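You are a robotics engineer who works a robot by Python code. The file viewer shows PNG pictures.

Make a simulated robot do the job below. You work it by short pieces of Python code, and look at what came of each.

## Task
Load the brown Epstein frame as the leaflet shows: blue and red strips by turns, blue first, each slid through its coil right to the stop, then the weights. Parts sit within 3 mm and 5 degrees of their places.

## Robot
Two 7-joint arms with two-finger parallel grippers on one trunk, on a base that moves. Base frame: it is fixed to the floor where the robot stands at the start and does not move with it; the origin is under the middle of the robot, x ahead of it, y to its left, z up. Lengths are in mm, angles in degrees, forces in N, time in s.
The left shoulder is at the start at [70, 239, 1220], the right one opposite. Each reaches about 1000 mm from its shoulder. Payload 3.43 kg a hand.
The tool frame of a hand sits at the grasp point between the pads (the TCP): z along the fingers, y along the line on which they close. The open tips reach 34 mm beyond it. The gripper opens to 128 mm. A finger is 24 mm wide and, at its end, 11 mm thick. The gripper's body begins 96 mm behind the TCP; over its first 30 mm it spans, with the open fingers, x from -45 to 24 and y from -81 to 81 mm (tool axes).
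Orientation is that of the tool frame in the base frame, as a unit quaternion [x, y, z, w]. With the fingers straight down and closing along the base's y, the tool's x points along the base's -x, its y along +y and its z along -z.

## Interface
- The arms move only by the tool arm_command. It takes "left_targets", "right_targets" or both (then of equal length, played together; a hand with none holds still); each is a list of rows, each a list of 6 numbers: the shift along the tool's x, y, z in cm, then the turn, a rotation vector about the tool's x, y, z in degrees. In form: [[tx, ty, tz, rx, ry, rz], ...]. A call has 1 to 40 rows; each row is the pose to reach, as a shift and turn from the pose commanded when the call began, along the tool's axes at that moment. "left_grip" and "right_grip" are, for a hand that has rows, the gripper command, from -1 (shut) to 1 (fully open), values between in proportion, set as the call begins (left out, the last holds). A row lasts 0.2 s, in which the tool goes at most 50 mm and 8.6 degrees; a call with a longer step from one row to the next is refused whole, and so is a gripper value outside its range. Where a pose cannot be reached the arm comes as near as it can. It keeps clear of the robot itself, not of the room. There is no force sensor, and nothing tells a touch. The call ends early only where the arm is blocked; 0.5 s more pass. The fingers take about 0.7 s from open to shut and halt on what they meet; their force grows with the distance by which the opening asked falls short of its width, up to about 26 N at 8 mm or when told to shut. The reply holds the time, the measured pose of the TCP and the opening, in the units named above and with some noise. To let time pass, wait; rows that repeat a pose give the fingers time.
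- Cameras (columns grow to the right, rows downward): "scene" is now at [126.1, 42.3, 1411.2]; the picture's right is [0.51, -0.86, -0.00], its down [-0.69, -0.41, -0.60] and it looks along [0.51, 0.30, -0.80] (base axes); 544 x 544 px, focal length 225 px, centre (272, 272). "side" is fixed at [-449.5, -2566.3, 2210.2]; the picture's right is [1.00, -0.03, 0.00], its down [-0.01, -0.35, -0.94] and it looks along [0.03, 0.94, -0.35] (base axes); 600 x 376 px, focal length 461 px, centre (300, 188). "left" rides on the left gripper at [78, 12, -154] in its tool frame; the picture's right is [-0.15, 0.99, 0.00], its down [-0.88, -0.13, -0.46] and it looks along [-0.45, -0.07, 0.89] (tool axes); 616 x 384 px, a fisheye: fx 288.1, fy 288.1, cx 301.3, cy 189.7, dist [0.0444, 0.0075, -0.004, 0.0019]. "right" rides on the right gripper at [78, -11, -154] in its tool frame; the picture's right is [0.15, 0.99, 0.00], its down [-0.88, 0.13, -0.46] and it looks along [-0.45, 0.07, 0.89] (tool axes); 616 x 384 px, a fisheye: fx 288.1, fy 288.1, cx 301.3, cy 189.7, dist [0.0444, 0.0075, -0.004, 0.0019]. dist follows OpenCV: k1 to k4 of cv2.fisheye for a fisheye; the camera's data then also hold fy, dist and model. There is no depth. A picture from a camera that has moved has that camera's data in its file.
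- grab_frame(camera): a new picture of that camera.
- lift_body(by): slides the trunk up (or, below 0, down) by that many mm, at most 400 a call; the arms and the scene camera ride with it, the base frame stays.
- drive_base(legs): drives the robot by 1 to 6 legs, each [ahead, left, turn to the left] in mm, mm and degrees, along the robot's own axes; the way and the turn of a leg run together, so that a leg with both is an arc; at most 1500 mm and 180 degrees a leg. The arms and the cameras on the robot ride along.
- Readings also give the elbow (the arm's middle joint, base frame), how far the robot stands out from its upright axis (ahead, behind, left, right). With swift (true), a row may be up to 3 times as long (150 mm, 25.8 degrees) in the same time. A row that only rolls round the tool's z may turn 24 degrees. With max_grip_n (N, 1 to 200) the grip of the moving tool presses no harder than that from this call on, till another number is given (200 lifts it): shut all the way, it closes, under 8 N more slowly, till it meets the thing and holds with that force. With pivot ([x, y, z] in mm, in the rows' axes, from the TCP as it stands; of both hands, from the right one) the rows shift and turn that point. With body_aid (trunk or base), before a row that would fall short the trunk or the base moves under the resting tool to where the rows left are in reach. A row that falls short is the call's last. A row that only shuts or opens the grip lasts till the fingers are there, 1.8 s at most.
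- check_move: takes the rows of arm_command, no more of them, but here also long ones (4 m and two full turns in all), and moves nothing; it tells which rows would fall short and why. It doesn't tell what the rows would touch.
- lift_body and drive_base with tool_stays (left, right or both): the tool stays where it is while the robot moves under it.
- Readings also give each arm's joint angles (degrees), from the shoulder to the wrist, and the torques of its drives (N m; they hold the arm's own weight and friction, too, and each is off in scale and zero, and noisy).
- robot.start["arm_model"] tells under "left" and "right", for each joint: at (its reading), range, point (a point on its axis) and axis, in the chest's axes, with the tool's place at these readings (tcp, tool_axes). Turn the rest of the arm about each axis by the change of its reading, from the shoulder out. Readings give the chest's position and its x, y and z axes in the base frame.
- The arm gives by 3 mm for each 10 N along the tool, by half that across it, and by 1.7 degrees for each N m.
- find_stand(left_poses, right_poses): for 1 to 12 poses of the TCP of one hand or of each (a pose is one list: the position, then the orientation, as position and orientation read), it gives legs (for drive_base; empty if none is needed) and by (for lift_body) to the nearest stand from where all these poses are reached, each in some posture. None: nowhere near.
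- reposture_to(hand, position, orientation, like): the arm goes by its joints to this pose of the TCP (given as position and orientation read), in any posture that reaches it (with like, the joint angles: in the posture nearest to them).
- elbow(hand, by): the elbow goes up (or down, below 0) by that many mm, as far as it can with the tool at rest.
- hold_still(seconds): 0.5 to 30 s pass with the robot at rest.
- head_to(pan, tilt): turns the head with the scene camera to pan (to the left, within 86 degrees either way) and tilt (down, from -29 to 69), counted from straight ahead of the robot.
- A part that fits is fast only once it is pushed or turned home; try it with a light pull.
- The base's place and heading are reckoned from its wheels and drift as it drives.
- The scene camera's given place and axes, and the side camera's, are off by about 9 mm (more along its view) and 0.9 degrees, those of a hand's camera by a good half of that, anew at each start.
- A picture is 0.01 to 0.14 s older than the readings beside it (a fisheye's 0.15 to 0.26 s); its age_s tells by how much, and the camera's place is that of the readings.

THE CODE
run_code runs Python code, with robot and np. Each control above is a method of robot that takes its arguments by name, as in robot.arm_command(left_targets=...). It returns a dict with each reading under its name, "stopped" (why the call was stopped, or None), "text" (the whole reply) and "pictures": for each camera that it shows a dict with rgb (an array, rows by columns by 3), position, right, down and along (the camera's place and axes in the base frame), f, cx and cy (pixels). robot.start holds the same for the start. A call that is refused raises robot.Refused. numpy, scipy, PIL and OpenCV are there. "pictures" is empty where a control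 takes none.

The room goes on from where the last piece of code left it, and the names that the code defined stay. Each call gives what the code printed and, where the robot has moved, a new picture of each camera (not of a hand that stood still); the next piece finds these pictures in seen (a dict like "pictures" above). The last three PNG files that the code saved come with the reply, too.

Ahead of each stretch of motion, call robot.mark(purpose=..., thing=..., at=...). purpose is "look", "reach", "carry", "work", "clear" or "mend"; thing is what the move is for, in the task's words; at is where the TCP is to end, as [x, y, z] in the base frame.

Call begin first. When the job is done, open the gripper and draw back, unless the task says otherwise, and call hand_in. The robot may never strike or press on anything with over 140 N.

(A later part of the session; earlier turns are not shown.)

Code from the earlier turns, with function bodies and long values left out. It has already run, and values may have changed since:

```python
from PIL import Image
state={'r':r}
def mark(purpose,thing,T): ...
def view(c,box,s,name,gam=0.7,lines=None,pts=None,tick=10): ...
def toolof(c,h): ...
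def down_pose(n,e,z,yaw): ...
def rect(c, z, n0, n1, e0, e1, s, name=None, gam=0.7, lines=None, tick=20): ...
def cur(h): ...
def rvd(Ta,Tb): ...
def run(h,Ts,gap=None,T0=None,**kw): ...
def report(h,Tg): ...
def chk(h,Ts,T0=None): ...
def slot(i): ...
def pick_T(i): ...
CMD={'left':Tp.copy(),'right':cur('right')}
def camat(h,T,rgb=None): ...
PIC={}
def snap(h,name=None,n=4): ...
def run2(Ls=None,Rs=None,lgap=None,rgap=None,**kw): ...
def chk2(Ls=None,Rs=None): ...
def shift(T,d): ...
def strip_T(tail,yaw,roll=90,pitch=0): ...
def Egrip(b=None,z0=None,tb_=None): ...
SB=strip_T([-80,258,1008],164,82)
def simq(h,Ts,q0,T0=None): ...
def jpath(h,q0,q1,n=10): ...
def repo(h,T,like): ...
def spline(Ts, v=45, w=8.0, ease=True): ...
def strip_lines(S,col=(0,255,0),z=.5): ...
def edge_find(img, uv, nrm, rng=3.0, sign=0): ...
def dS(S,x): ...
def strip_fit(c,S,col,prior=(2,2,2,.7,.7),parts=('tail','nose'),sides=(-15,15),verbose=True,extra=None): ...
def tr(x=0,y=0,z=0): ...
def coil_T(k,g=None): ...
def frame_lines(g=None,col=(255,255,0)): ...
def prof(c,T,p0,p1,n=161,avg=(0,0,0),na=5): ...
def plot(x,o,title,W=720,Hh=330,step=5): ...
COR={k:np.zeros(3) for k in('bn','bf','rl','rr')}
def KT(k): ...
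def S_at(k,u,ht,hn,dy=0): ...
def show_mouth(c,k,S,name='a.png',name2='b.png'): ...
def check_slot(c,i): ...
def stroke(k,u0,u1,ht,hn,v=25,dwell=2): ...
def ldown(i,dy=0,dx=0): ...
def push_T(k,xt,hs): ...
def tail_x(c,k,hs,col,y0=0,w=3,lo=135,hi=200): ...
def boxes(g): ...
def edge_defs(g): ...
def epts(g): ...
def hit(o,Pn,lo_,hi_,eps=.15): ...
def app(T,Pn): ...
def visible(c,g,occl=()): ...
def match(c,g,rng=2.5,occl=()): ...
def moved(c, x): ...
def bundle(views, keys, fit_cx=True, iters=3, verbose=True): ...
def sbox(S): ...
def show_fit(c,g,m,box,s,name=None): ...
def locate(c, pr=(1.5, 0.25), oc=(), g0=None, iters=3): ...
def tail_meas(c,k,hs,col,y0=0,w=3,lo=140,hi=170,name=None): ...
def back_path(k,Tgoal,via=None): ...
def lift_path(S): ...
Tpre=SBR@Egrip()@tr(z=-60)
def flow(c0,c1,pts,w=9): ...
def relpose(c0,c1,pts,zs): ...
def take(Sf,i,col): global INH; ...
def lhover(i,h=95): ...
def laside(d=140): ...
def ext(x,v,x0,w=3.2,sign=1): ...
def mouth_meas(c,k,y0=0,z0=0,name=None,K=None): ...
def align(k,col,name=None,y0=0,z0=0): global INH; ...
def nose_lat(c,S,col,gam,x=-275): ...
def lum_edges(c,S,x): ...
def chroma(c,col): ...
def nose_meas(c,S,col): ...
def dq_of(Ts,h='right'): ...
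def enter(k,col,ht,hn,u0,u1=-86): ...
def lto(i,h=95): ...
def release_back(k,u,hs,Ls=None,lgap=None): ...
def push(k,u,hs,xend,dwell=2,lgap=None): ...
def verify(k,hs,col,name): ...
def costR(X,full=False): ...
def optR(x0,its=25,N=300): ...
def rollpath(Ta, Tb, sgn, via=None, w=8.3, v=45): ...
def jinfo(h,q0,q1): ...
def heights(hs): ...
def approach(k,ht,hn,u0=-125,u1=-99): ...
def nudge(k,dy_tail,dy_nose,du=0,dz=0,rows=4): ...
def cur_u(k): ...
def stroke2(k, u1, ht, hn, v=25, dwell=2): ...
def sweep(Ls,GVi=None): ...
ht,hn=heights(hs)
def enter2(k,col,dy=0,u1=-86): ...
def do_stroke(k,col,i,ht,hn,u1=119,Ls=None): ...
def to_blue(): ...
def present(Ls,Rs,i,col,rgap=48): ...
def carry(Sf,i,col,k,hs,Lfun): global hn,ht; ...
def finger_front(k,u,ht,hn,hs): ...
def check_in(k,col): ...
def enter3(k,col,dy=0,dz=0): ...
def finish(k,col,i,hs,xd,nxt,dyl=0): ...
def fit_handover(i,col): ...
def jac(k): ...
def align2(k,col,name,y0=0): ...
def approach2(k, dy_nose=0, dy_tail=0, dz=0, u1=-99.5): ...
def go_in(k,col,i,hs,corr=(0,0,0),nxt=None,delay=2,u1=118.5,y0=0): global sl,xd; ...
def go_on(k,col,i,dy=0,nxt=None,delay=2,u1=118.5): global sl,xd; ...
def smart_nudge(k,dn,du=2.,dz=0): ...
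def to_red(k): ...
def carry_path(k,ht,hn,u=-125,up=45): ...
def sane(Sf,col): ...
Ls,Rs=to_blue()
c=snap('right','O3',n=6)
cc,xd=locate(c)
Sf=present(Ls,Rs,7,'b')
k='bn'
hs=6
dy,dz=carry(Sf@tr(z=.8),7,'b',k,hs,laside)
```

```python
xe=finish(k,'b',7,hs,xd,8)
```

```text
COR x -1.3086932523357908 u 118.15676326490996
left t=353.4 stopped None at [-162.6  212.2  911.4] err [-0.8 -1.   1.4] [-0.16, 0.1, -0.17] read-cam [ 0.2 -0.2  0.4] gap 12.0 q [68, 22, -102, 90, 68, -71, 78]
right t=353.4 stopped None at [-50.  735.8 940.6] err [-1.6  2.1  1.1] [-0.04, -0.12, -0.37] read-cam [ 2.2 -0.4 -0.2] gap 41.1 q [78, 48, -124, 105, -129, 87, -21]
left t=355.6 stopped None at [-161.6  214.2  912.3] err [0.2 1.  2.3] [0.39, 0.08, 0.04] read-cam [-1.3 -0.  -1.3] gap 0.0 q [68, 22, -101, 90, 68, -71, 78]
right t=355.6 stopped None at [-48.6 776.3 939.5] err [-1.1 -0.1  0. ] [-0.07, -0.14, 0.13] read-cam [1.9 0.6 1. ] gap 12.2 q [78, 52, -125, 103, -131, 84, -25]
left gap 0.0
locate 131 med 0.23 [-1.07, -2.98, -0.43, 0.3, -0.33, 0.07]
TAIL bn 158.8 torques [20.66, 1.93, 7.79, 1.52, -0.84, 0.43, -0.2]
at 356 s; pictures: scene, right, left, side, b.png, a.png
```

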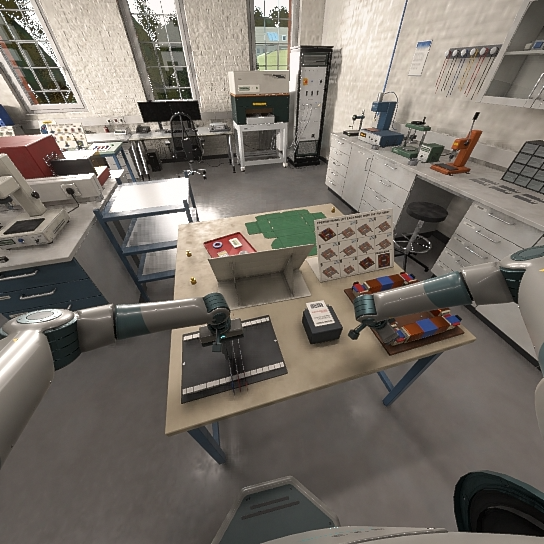

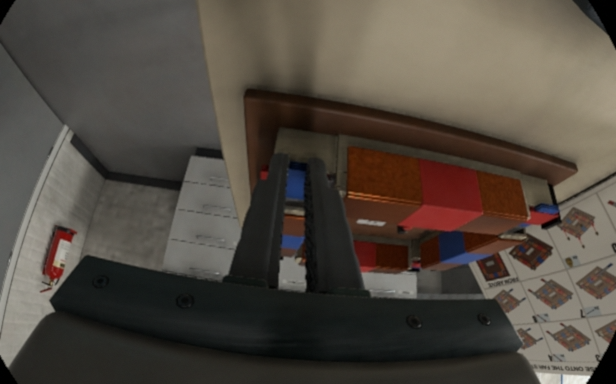

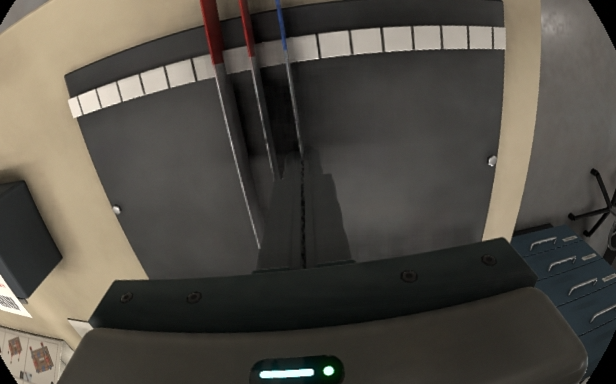

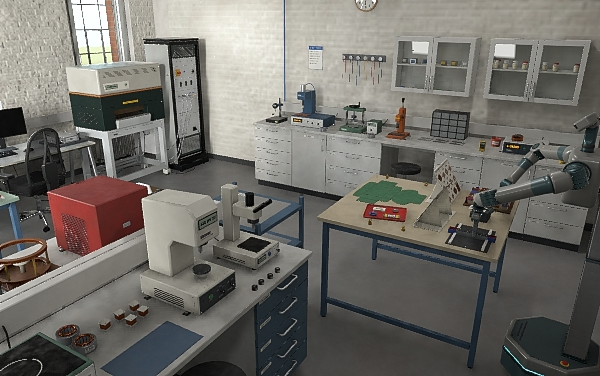

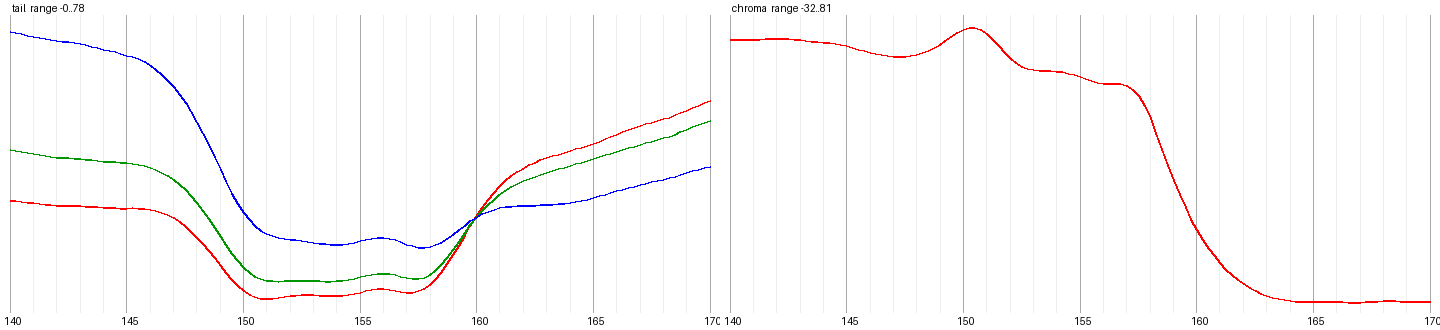

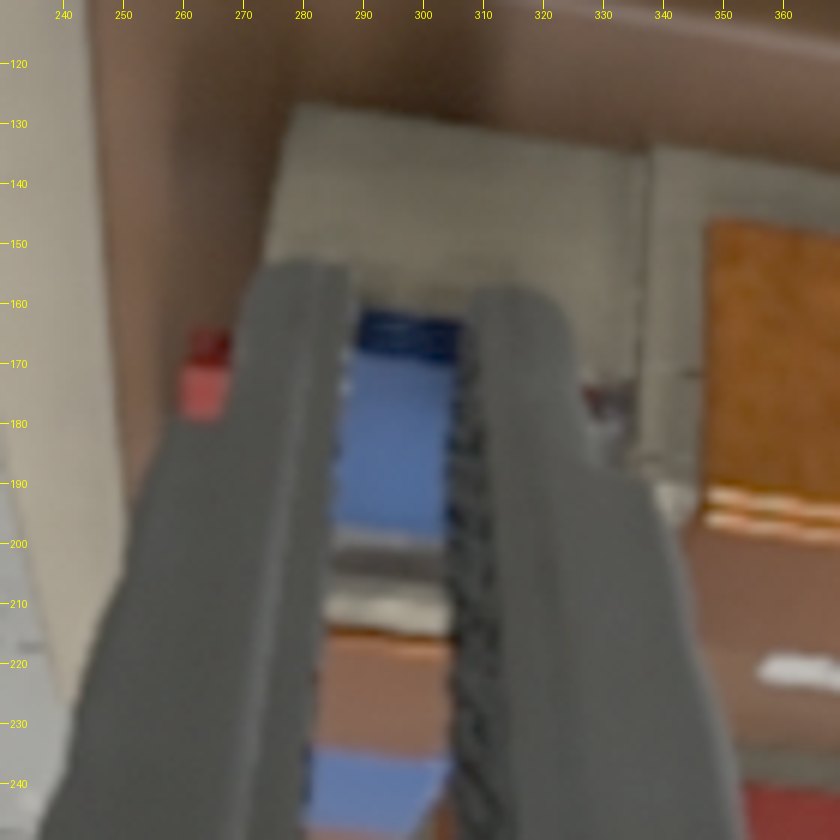

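```python
mark('reach','tail of blue strip 8',SB@Egrip())
Rs=back_path('bn',Tpre);Ls=lift_path(SB);print(len(Rs),len(Ls),simq('right',Rs,state['r']['right_joint angles']))
Sf=present(Ls,Rs,8,'b');Image.open('a.png').save('c.png')
assert sane(Sf,'b')
k='bf';hs=6;COR[k][1]=1.4;COR[k][2]=-.4;print(COR[k])
dy,dz=carry(Sf@tr(z=.7),8,'b',k,hs,laside);print(dy,dz)
print(finger_front(k,118,ht,hn,hs))
```

```text
14 13 (array([  85.,    2., -119.,  130., -141.,   98.,  -31.]), 12, np.float64(0.0), array([ -60.,  508., 1379.]))
left t=360.0 stopped None at [-211.9  266.8 1012.8] err [ 0.7 -0.4  0.9] [0.39, 0.08, 0.04] read-cam [-2.1  0.6  0.6] gap 0.0 q [44, 23, -57, 57, 136, -72, -12]
right t=360.0 stopped None at [ -44.2  254.3 1071.9] err [-1.5  0.1 -0.5] [-0.04, -0.0, -0.23] read-cam [3.2 0.7 0.3] gap 48.1 q [86, 2, -119, 130, -141, 99, -31]
strip fit [0.85, 4.26, 0.44, 0.37, -0.21] rms 0.09 tail [0.9 4.3 0.4] nose [ 0.9  2.3 -0.7] str 40
strip fit [0.3, 0.01, 0.2, 0.01, -0.03] rms 0.09 tail [0.3 0.  0.2] nose [ 0.3 -0.   0.1] str 40
from nominal [1.2 4.3 0.6] [-0.1 -0.2  0.4]
[-2.1  1.4 -0.4]
right t=361.1 stopped None at [ -78.3  263.3 1024.6] err [-0.5  1.2 -1.7] [0.1, -0.01, -0.05] read-cam [ 1.6 -0.3  1.7] gap 48.1 q [83, 4, -124, 123, -146, 92, -35]
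right t=362.1 stopped None at [ -79.   263.8 1025.1] err [-1.2  1.7 -1.2] [0.22, -0.11, 0.01] read-cam [ 2.1 -0.6  1.4] gap 29.1 q [83, 4, -123, 123, -146, 92, -35]
left t=362.7 stopped None at [-211.5  266.2 1012.6] err [ 1.1 -0.9  0.7] [0.42, -0.15, -0.03] read-cam [-1.8  1.9  0.3] gap 12.1 q [44, 23, -57, 57, 136, -72, -12]
strip fit [1.1, -0.1, -0.62, -0.32, -0.01] rms 0.28 tail [ 1.1 -0.1 -0.6] nose [ 1.1  1.6 -0.7] str 33
[[ -71.  279. 1008. -359.  363. 1006.]
 [-112.  323.  998. -372.  472.  993.]
 [-158.  360.  990. -371.  570.  982.]
 [-204.  396.  981. -356.  655.  973.]
 [-249.  433.  972. -331.  722.  967.]
 [-295.  470.  963. -301.  770.  963.]
 [-301.  500.  917. -296.  800.  917.]
 [-301.  520.  917. -296.  820.  917.]
 [-301.  524.  917. -296.  824.  917.]]
left t=367.2 stopped None at [-252.6  135.6 1032.9] err [-1.8  1.7  1.5] [0.48, -0.1, -0.04] read-cam [ 1.7 -0.7 -0.4] gap 12.1 q [48, 29, -55, 45, 139, -88, -17]
right t=367.2 stopped None at [-300.5  526.5  930.3] err [ 0.3  1.2 -2.2] [-0.24, -0.33, 0.09] read-cam [ 1.3 -2.6 -0.6] gap 29.1 q [72, 5, -112, 43, -116, 86, -46]
strip fit [-0.37, -0.1, -0.08, 0.12, -0.02] rms 0.27 tail [-0.4 -0.1 -0.1] nose [-0.4 -0.7 -0.2] str 34
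nose centre 0.12 width 29.9
mouth bf valleys -20.9 22.0 centre 0.57 roof peak 17.9 valley 21.5
nose in coil frame [124.6  -0.7  10.3] -> off centre -1.23, underside height 7.53
0.5099986228391775 2.2786022244485835
finger front below the stack top 151.2, lowest -8.6
at 367 s; pictures: scene, right, left, side, c.png, a.png
```

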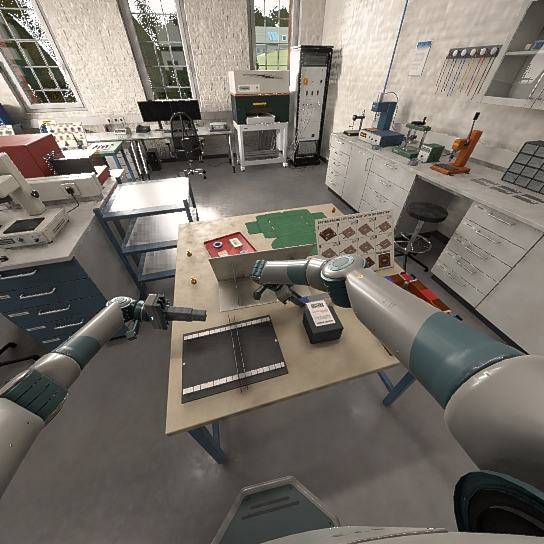

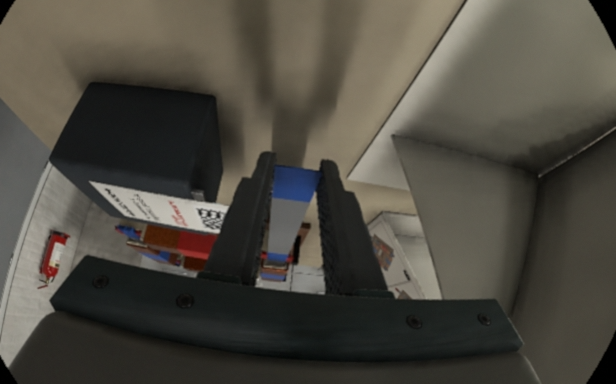

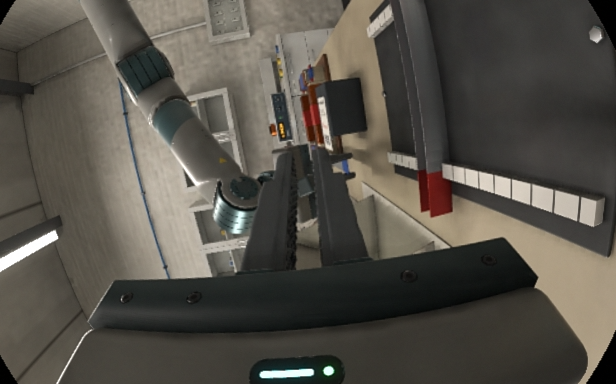

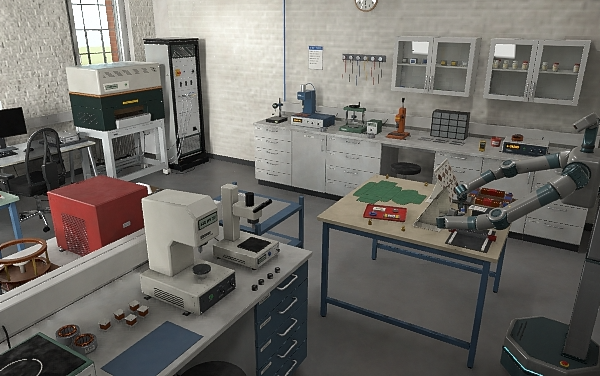

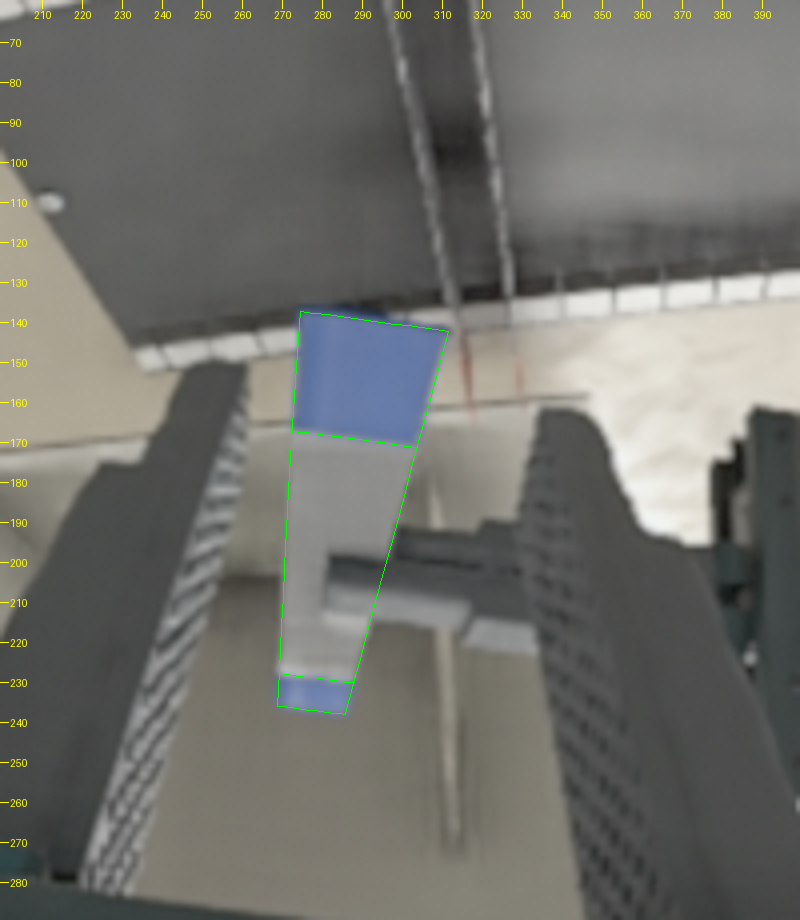

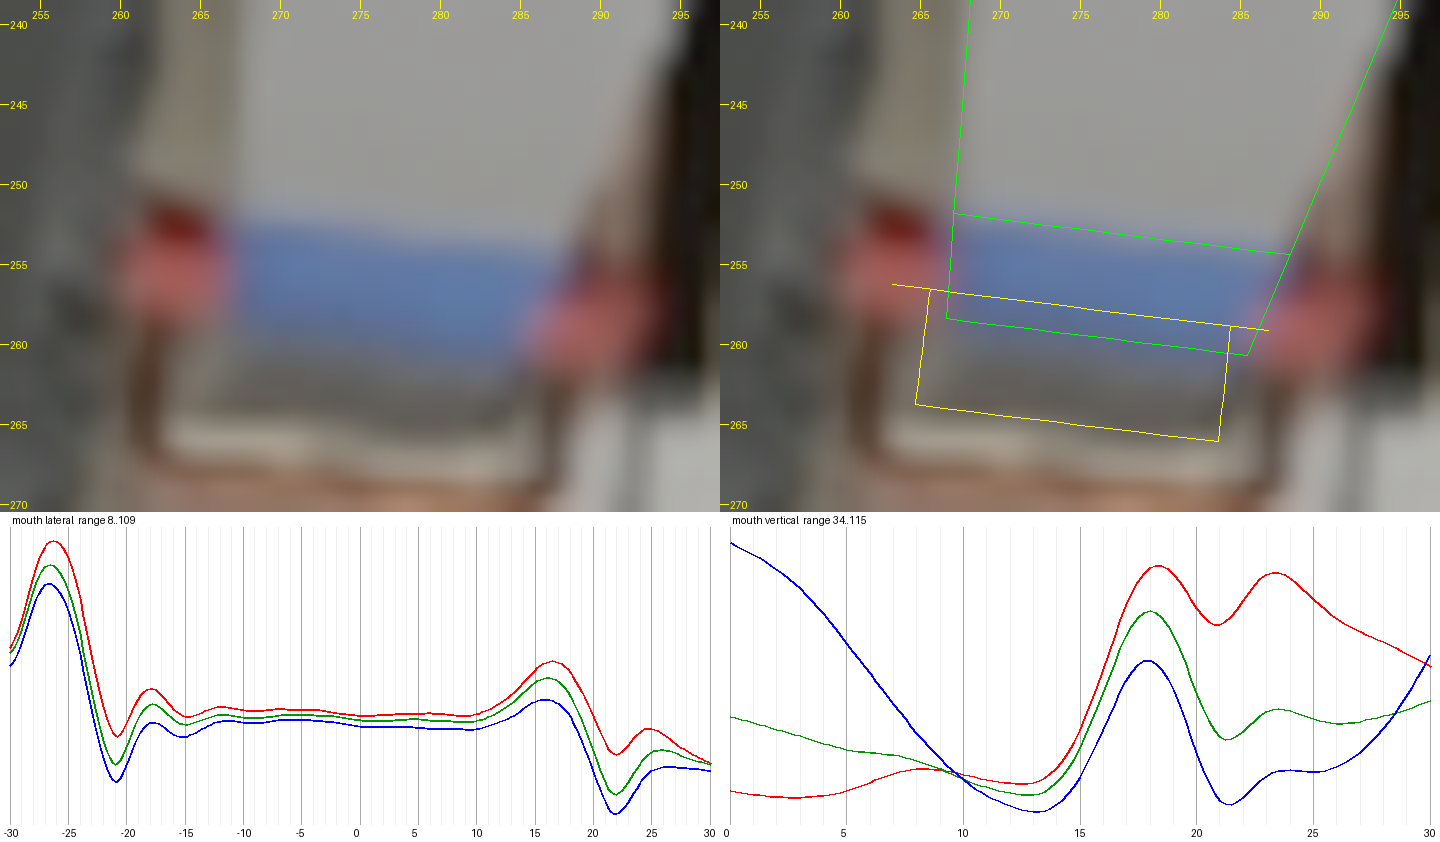

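```python
COR[k][2]+=.9
print(go_in(k,'b',8,hs,(1.2,.2,1.0),10,delay=3,u1=117.5))
```

```text
right t=368.4 stopped None at [-299.7  550.6  933.3] err [ 0.5  0.1 -0.2] [-0.3, -0.22, 0.22] read-cam [1.  0.1 0.6] gap 29.1 q [72, 8, -112, 45, -116, 85, -46]
strip fit [-0.09, 0.01, -0.12, 0.01, 0.03] rms 0.27 tail [-0.1  0.  -0.1] nose [-0.1 -0.   0. ] str 35
nose centre -0.08 width 30.1
mouth bf valleys -21.2 21.3 centre 0.03 roof peak 16.2 valley 19.7
nose in coil frame [99.4  0.4 10.4] -> off centre 0.36, underside height 9.37
off 0.36 height 9.37
right t=369.7 stopped None at [-299.   565.2  933.1] err [ 1.   1.4 -0.4] [-0.29, -0.19, 0.17] read-cam [-1.4 -1.8  0.7] gap 29.1 q [73, 9, -112, 46, -116, 84, -46]
strip fit [0.2, 0.02, -0.13, 0.02, 0.43] rms 0.20 tail [ 0.2  0.  -0.1] nose [ 0.2 -0.1  2.1] str 33
mouth bf valleys -21.7 21.6 centre -0.07 roof peak 16.0 valley 19.3
slip 0.2 lag -0.5 [32.91, -2.97, 6.71, -0.55, -0.89, 0.41, -0.19]
left t=374.0 stopped None at [-162.2  255.5 1005.9] err [-1.1  0.3  0.9] [0.34, -0.26, -0.12] read-cam [-0.9  0.   0.1] gap 12.1 q [75, 19, -98, 95, 75, -78, 82]
right t=374.0 stopped None at [-298.4  768.6  932.4] err [-1.8  1.3 -0.1] [-0.35, -0.23, 0.05] read-cam [-0.1 -0.4  0.8] gap 29.1 q [72, 22, -113, 39, -116, 72, -61]
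strip fit [-0.39, 0.01, -0.31, 0.02, 0.34] rms 0.21 tail [-0.4  0.  -0.3] nose [-0.4 -0.1  1.5] str 30
slip [-0.4  0.  -0.3]
locate 125 med 0.24 [-2.72, -1.51, -0.24, -0.08, -0.31, -0.06]
real tail [181.6  -1.2   9. ] nose [-118.4   -1.    10.8] [31.95, -0.46, 5.92, -1.18, -1.1, 0.02, -0.21]
slot 10 top edge y [0.5 0.4 0.4] expected lean 0.6 paint edge 1.5
True
at 374 s; pictures: scene, right, left, side, b.png, a.png
```

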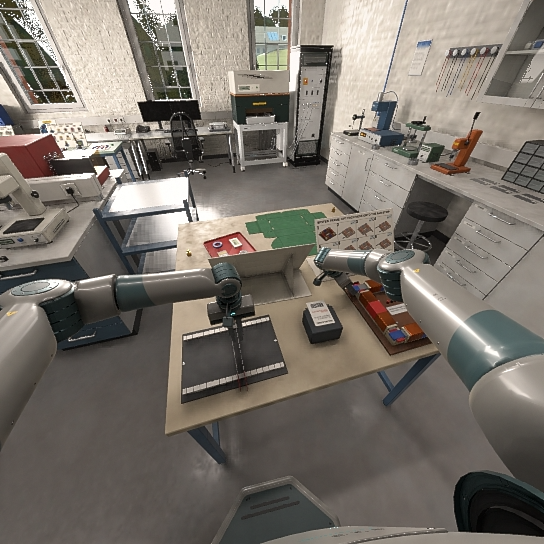

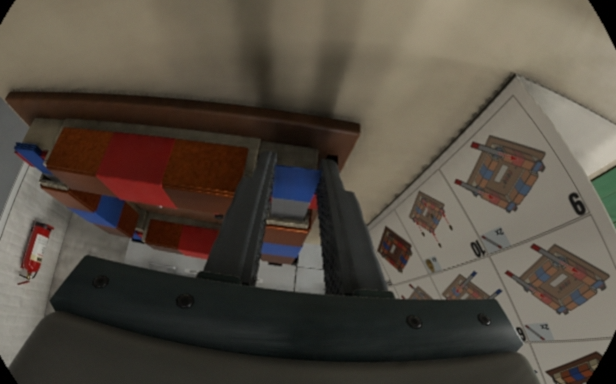

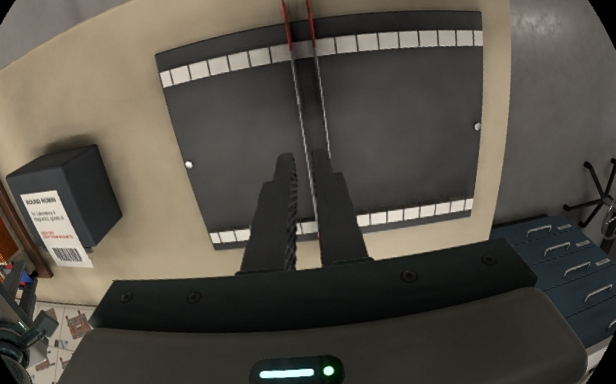

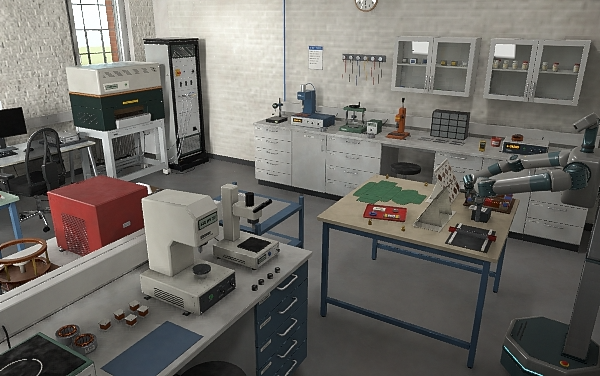

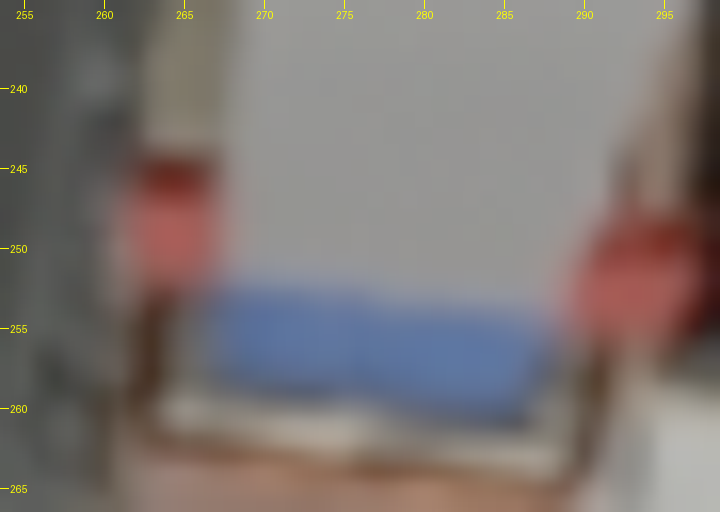

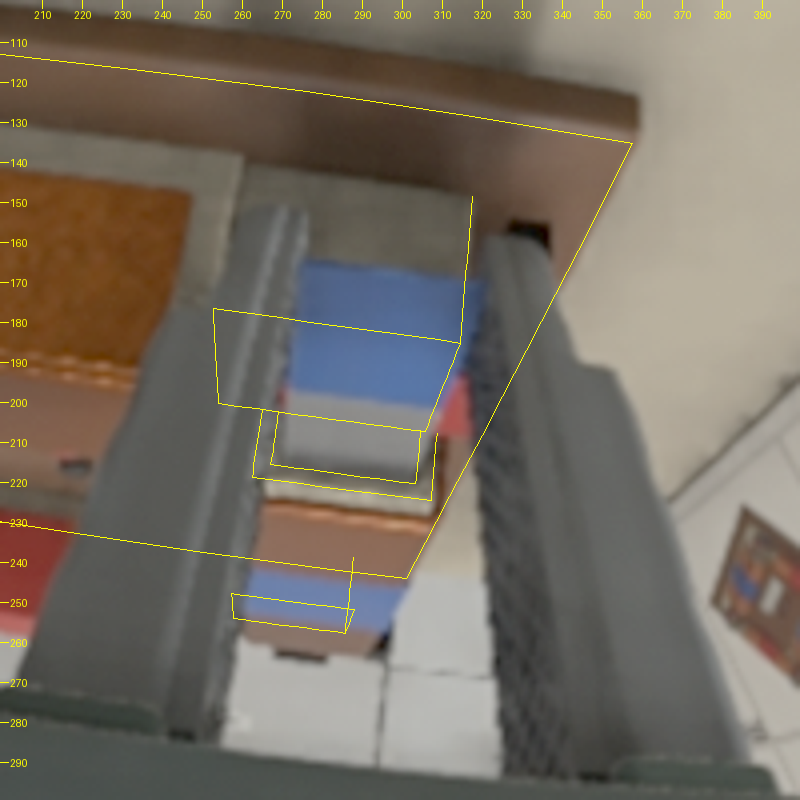

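```python
xe=finish(k,'b',8,hs,xd,10)
```

```text
COR x -1.8620837207216767 u 117.73394747535326
left t=375.5 stopped None at [-160.9  254.4  910.7] err [ 0.2 -0.8  0.7] [0.21, -0.39, -0.14] read-cam [0.3 1.3 0.5] gap 12.1 q [68, 17, -101, 86, 69, -72, 79]
right t=375.5 stopped None at [-296.5  739.2  940.6] err [0.7 1.1 1. ] [0.1, 0.03, 0.15] read-cam [ 0.2 -1.   0.2] gap 41.3 q [73, 22, -113, 44, -117, 75, -57]
left t=377.6 stopped None at [-160.2  255.5  912. ] err [0.9 0.3 2. ] [-0.01, 0.01, -0.04] read-cam [-1.2 -0.5 -0.2] gap 0.0 q [68, 16, -101, 86, 69, -72, 80]
right t=377.6 stopped None at [-296.9  782.6  941. ] err [-0.4  1.2  1.5] [0.08, -0.12, 0.2] read-cam [ 1.2 -2.1 -0.5] gap 12.3 q [73, 24, -113, 40, -116, 72, -62]
left gap 0.0
locate 147 med 0.23 [-1.24, -2.78, 0.92, 0.43, -0.2, 0.03]
TAIL bf 158.4 torques [29.37, 1.08, 5.31, -0.89, -0.73, -0.07, -0.14]
at 378 s; pictures: scene, right, left, side, b.png, a.png
```

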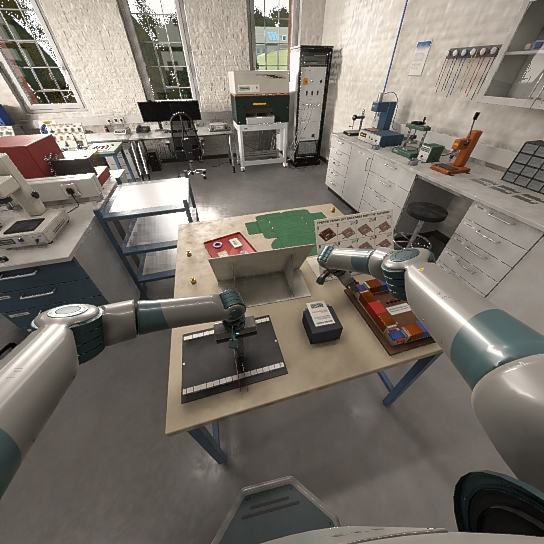

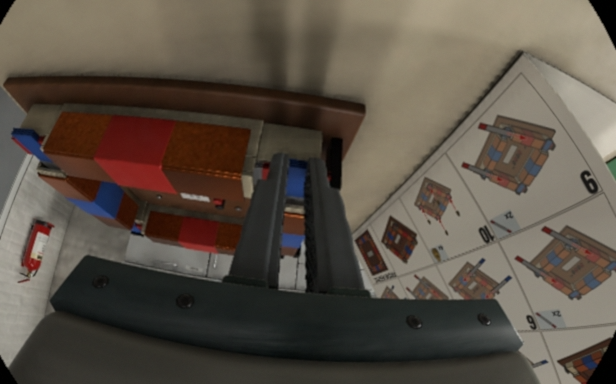

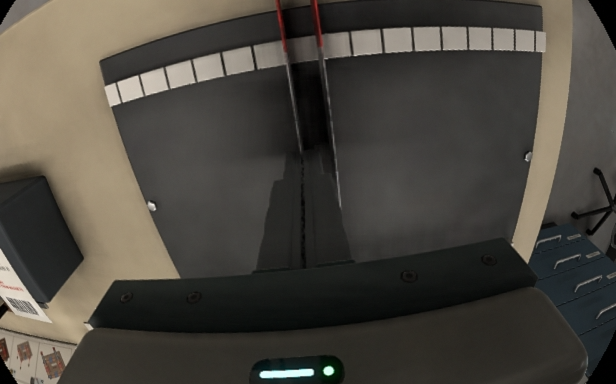

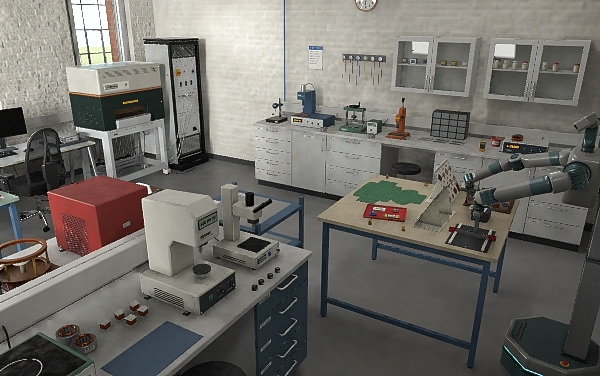

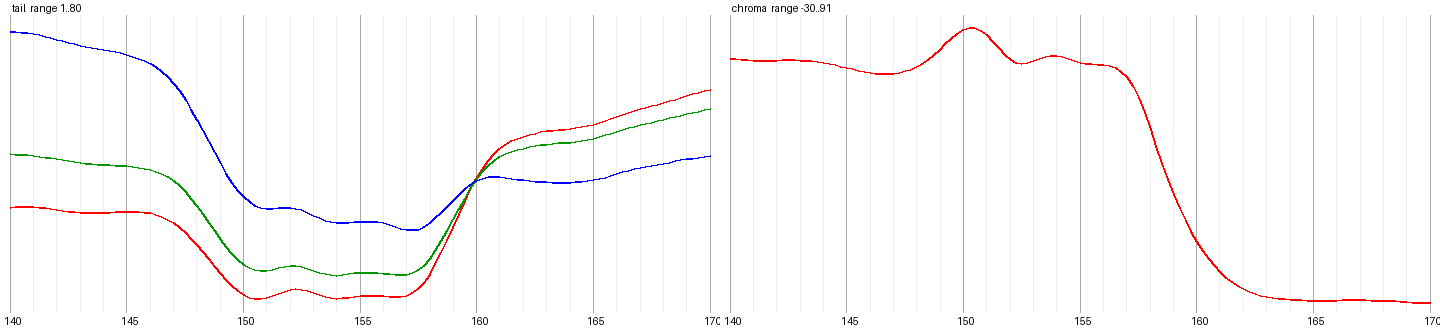

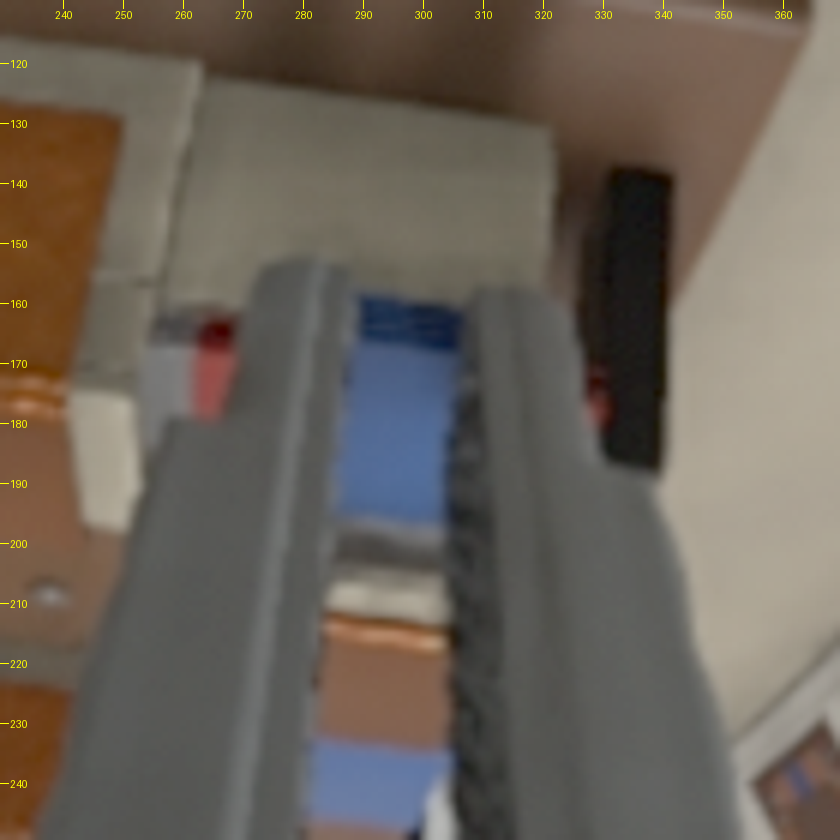

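```python
to_red('bf')
Sf=fit_handover(10,'r');Image.open('a.png').save('c.png')
assert sane(Sf,'r')
k='rl';hs=7;COR[k][0]=-1.0;COR[k][2]=0.;print(COR[k])
dy,dz=carry(Sf@tr(z=.4),10,'r',k,hs,lambda:[CMD['left']]+lto(9));print(dy,dz)
print(finger_front(k,118,ht,hn,hs))
cl=snap('left','L9');print(check_slot(cl,9))
```

```text
left t=379.6 stopped None at [-162.3  252.8 1010.8] err [-1.2 -2.4  0.8] [-0.15, -0.09, -0.12] read-cam [-0.   0.5  0.2] gap 0.0 q [76, 19, -98, 95, 75, -79, 83]
right t=379.6 stopped None at [-147.1  793.4 1109. ] err [-0.1  2.1 -0.6] [0.05, -0.05, 0.17] read-cam [ 0.3 -1.  -1.5] gap 48.3 q [93, 52, -115, 99, -119, 94, -44]
dev 146 sink 0 lowest tip [-143.  600. 1017.] leftmost [-135.  592. 1017.]
right t=385.7 stopped None at [ -47.5  719.5 1052.8] err [-1.4  0.7 -0. ] [0.1, 0.15, -0.12] read-cam [ 0.3 -0.5  0.2] gap 48.3 q [5, 46, 13, 95, -88, 94, 155]
left t=388.6 stopped None at [-152.5  578.5 1014. ] err [ 0.  -0.1 -0.9] [0.08, -0.03, 0.2] read-cam [-1.4  1.4  0.8] gap 0.0 q [47, -2, -80, 84, 10, -46, 134]
strip fit [1.72, 2.78, -0.23, 0.14, -0.17] rms 0.09 tail [ 1.7  2.8 -0.2] nose [ 1.7  2.1 -1.1] str 44
strip fit [0.39, 0.02, 0.25, 0.0, -0.03] rms 0.08 tail [0.4 0.  0.3] nose [ 0.4 -0.   0.1] str 44
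from nominal [2.1 2.8 0. ] [ 0.1 -0.1  0.2]
[-1.  3.  0.]
right t=389.6 stopped None at [ -66.2  680.6 1012.3] err [-0.2 -0.1 -0.6] [-0.31, -0.08, -0.2] read-cam [-0.3 -0.2  0.7] gap 48.3 q [7, 42, 7, 93, -92, 90, 154]
right t=390.3 stopped None at [ -66.3  680.3 1011.9] err [-0.3 -0.4 -1. ] [-0.36, -0.08, -0.29] read-cam [-0.3 -0.2  0.7] gap 29.3 q [7, 42, 7, 93, -92, 90, 154]
left t=390.8 stopped None at [-152.1  579.4 1015.8] err [0.4 0.8 1. ] [-0.06, -0.05, 0.05] read-cam [-2.1 -0.2 -0. ] gap 12.1 q [47, -2, -80, 84, 10, -46, 134]
strip fit [-0.33, -0.21, -0.68, -0.15, 0.14] rms 0.15 tail [-0.3 -0.2 -0.7] nose [-0.3  0.6  0.1] str 41
[[ -71.  689.  988. -319.  520.  986.]
 [   4.  720.  981. -263.  584.  971.]
 [  87.  746.  979. -197.  648.  965.]
 [ 169.  772.  977. -125.  714.  964.]
 [ 252.  799.  975.  -47.  781.  969.]
 [ 290.  814.  933.  -10.  820.  933.]
 [ 265.  815.  919.  -35.  820.  919.]
 [ 252.  815.  919.  -48.  820.  919.]
 [ 252.  815.  919.  -48.  820.  919.]]
left t=394.3 stopped None at [-161.4  234.6 1006.8] err [0.1 0.4 1.8] [-0.05, -0.27, 0.06] read-cam [-0.3  1.  -0.4] gap 12.1 q [77, 21, -100, 96, 76, -77, 82]
right t=394.3 stopped None at [250.2 817.1 935.1] err [-1.6  1.8  0.7] [-0.25, -0.22, 0.15] read-cam [ 0.7 -2.3 -0.6] gap 29.2 q [-44, 15, 51, 118, -114, 65, 137]
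strip fit [0.11, 0.07, -0.0, 0.08, 0.02] rms 0.31 tail [ 0.1  0.1 -0. ] nose [ 0.1 -0.3  0.1] str 29
nose centre -0.21 width 29.0
mouth rl valleys -21.0 23.4 centre 1.21 roof peak 15.8 valley 19.6
nose in coil frame [125.1  -0.3  11.6] -> off centre -1.66, underside height 10.76
1.3138456698865926 0.3295625363272663
finger front below the stack top 152.1, lowest -7.7
slot 9 top edge y [-1.4 -1.4 -1.4] expected lean -0.7 paint edge 0.5
(np.float64(-1.3859243302906739), np.float64(0.5))
at 394 s; pictures: scene, right, left, side, c.png, a.png
```

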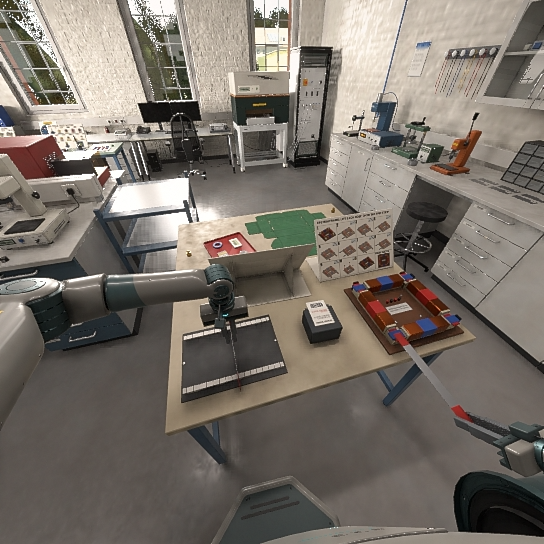

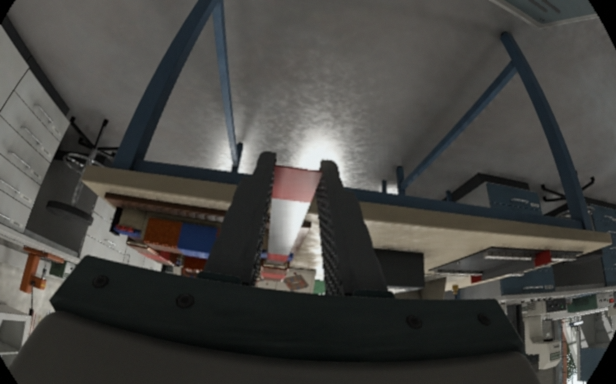

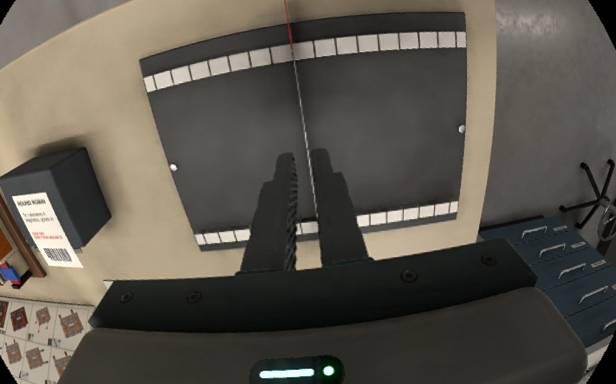

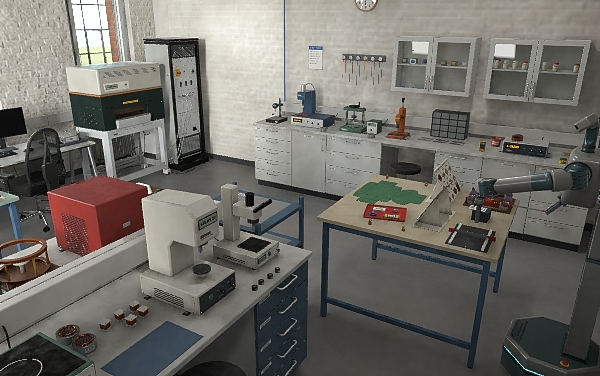

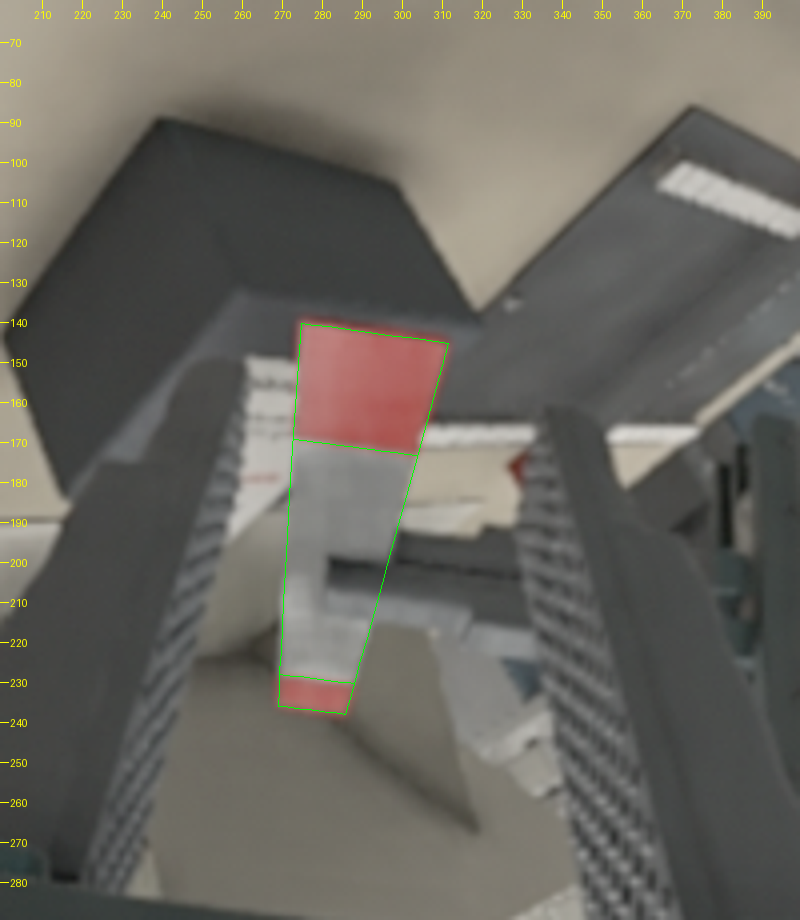

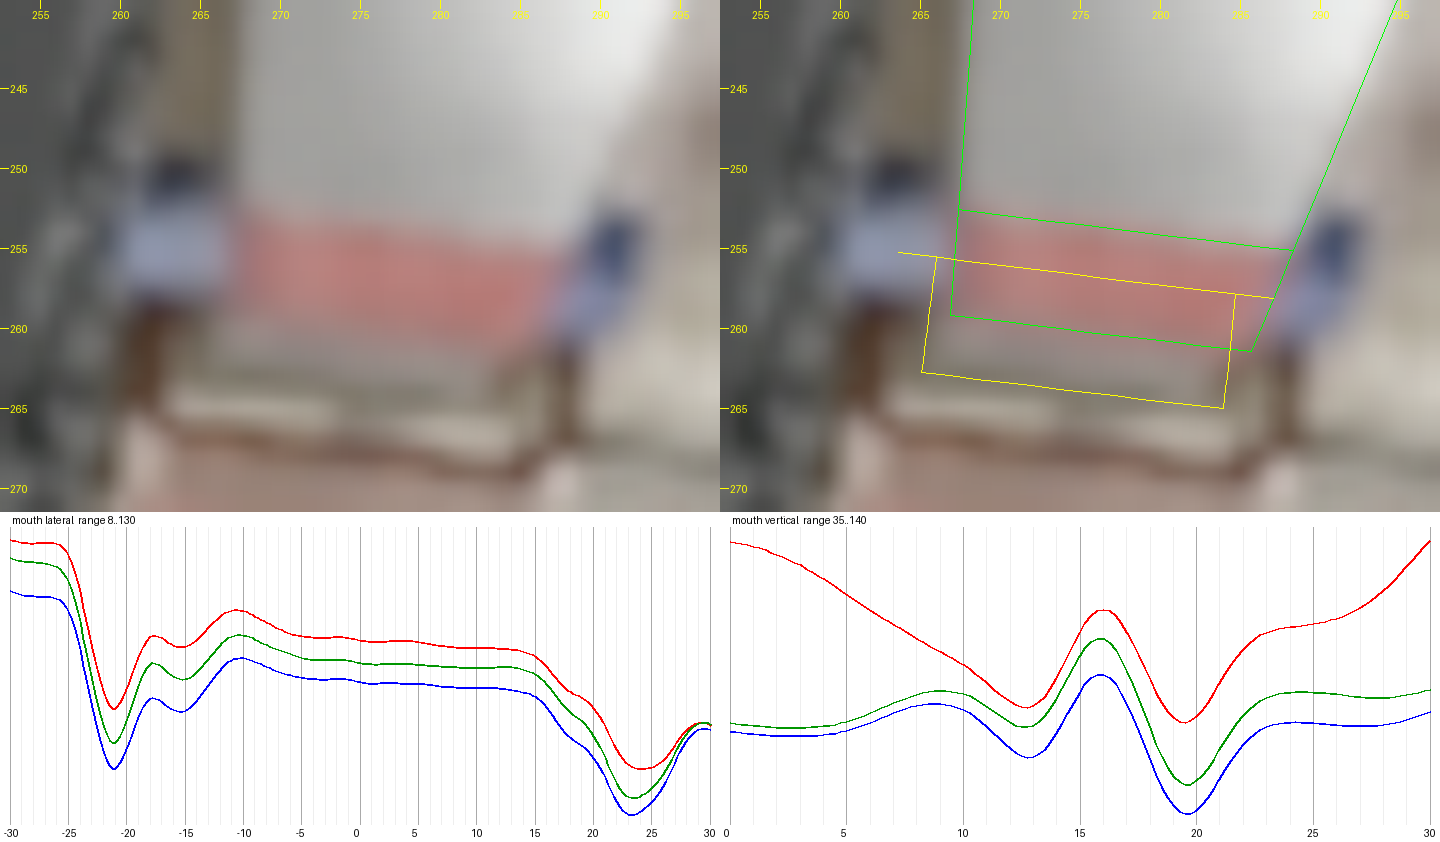

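```python
COR[k][1]+=.3
print(go_in(k,'r',10,hs,(1.6,.5,-1.4),u1=118,y0=1))
```

```text
right t=395.6 stopped None at [225.8 817.1 933.6] err [-0.4  0.7  0.6] [-0.36, -0.41, -0.06] read-cam [ 0.2 -0.7 -1.6] gap 29.2 q [-41, 17, 50, 118, -117, 66, 141]
strip fit [0.28, 0.03, -0.02, 0.06, 0.03] rms 0.33 tail [ 0.3  0.  -0. ] nose [ 0.3 -0.3  0.1] str 28
nose centre 0.02 width 29.6
mouth rl valleys -22.4 20.4 centre -1.00 roof peak 17.3 valley 20.8
nose in coil frame [99.8  0.7 10.3] -> off centre 1.70, underside height 8.18
off 1.70 height 8.18
False
at 396 s; pictures: scene, right, side, a.png
```

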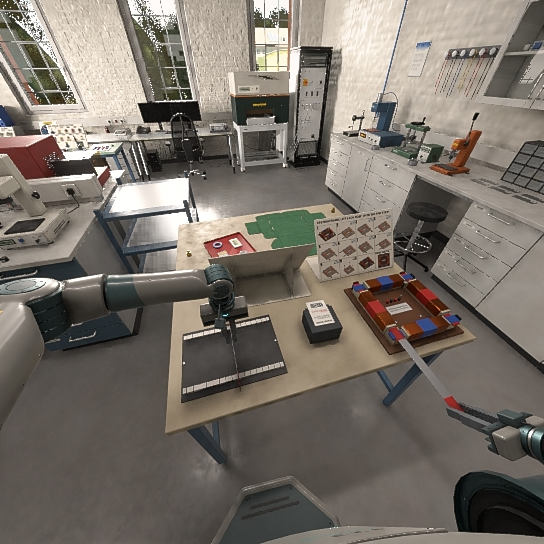

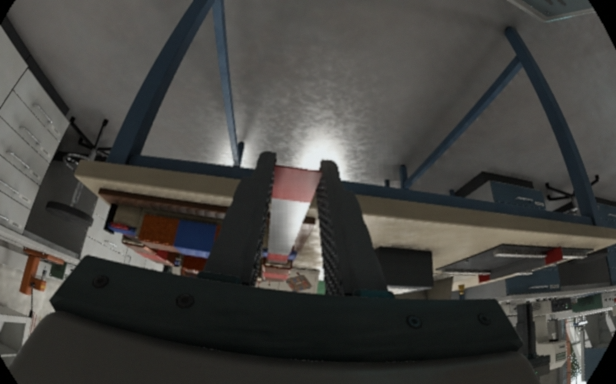

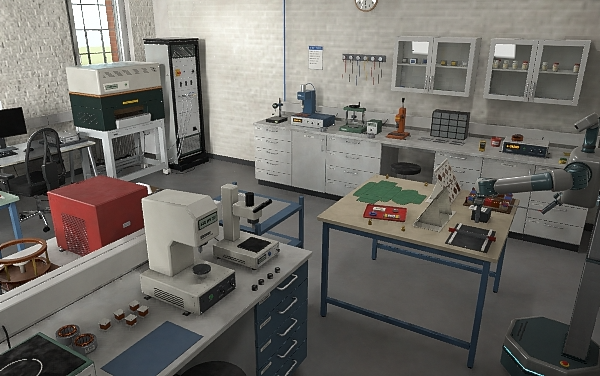

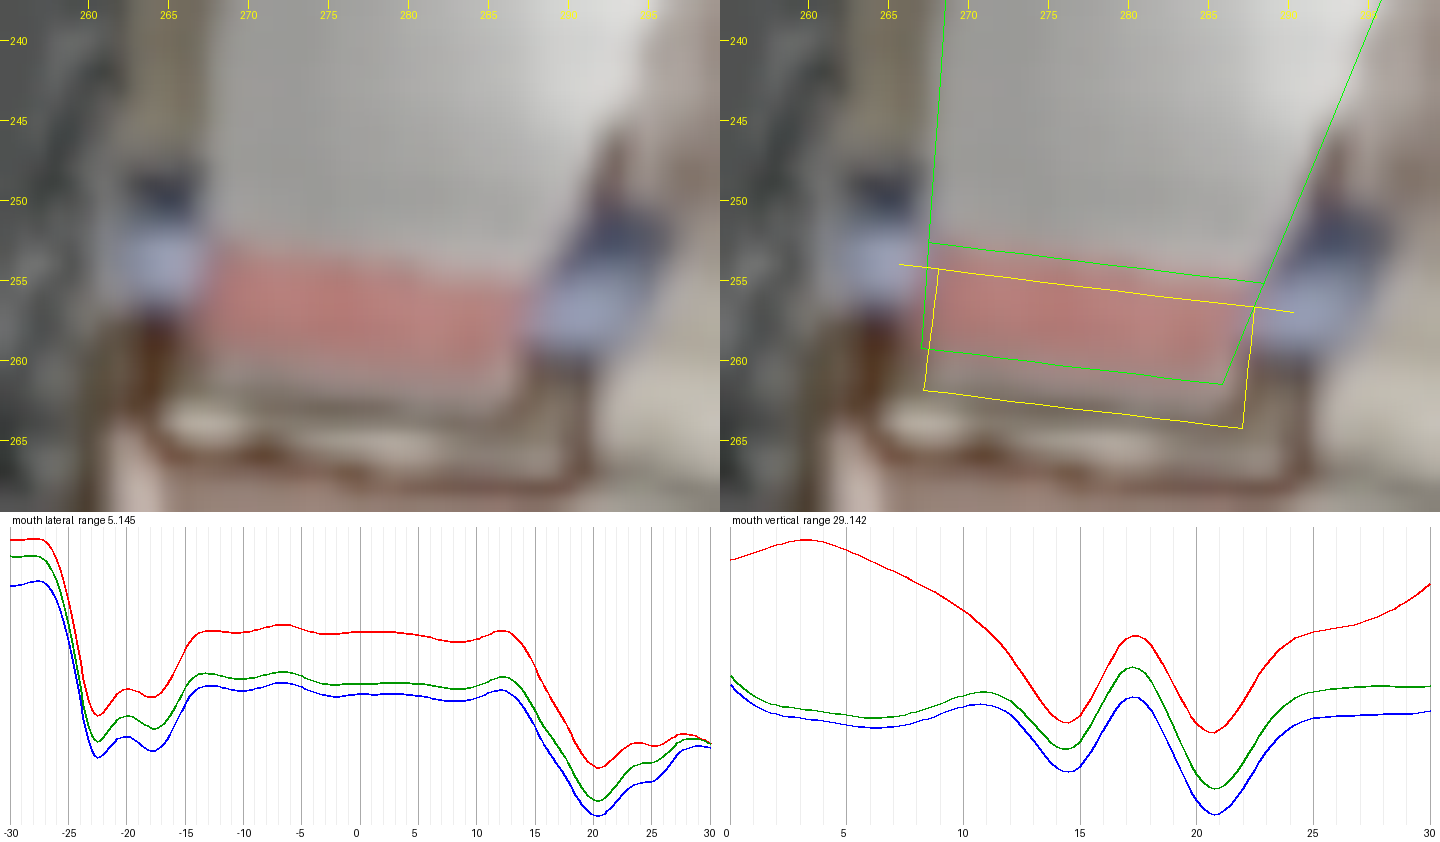

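```python
smart_nudge(k,-1.4,1.8,0.6)
off,hgt,dy,dz=align2(k,'r','A10c',-1);print(off,hgt)
if abs(off)<.7 and hs+1.3<hgt<10.2:
    COR[k][1]+=-.5;COR[k][2]+=.5;print(go_on(k,'r',10,0,u1=118))
```

```text
cost 0.15 tail -0.14
right t=396.4 stopped None at [223.3 817.  933.2] err [-1.1  0.8 -0.5] [-0.32, -0.42, -0.32] read-cam [-0.   0.5  0.4] gap 29.2 q [-41, 17, 50, 118, -117, 66, 141]
strip fit [-0.17, -0.01, 0.03, 0.01, -0.01] rms 0.29 tail [-0.2 -0.   0. ] nose [-0.2 -0.1 -0. ] str 29
nose centre 0.15 width 29.7
mouth rl valleys -23.9 19.3 centre -2.30 roof peak 17.4 valley 20.9
nose in coil frame [97.8 -0.8 10.9] -> off centre 1.59, underside height 8.66
1.5860689793269125 8.664446911908124
at 396 s; pictures: scene, side, a.png
```

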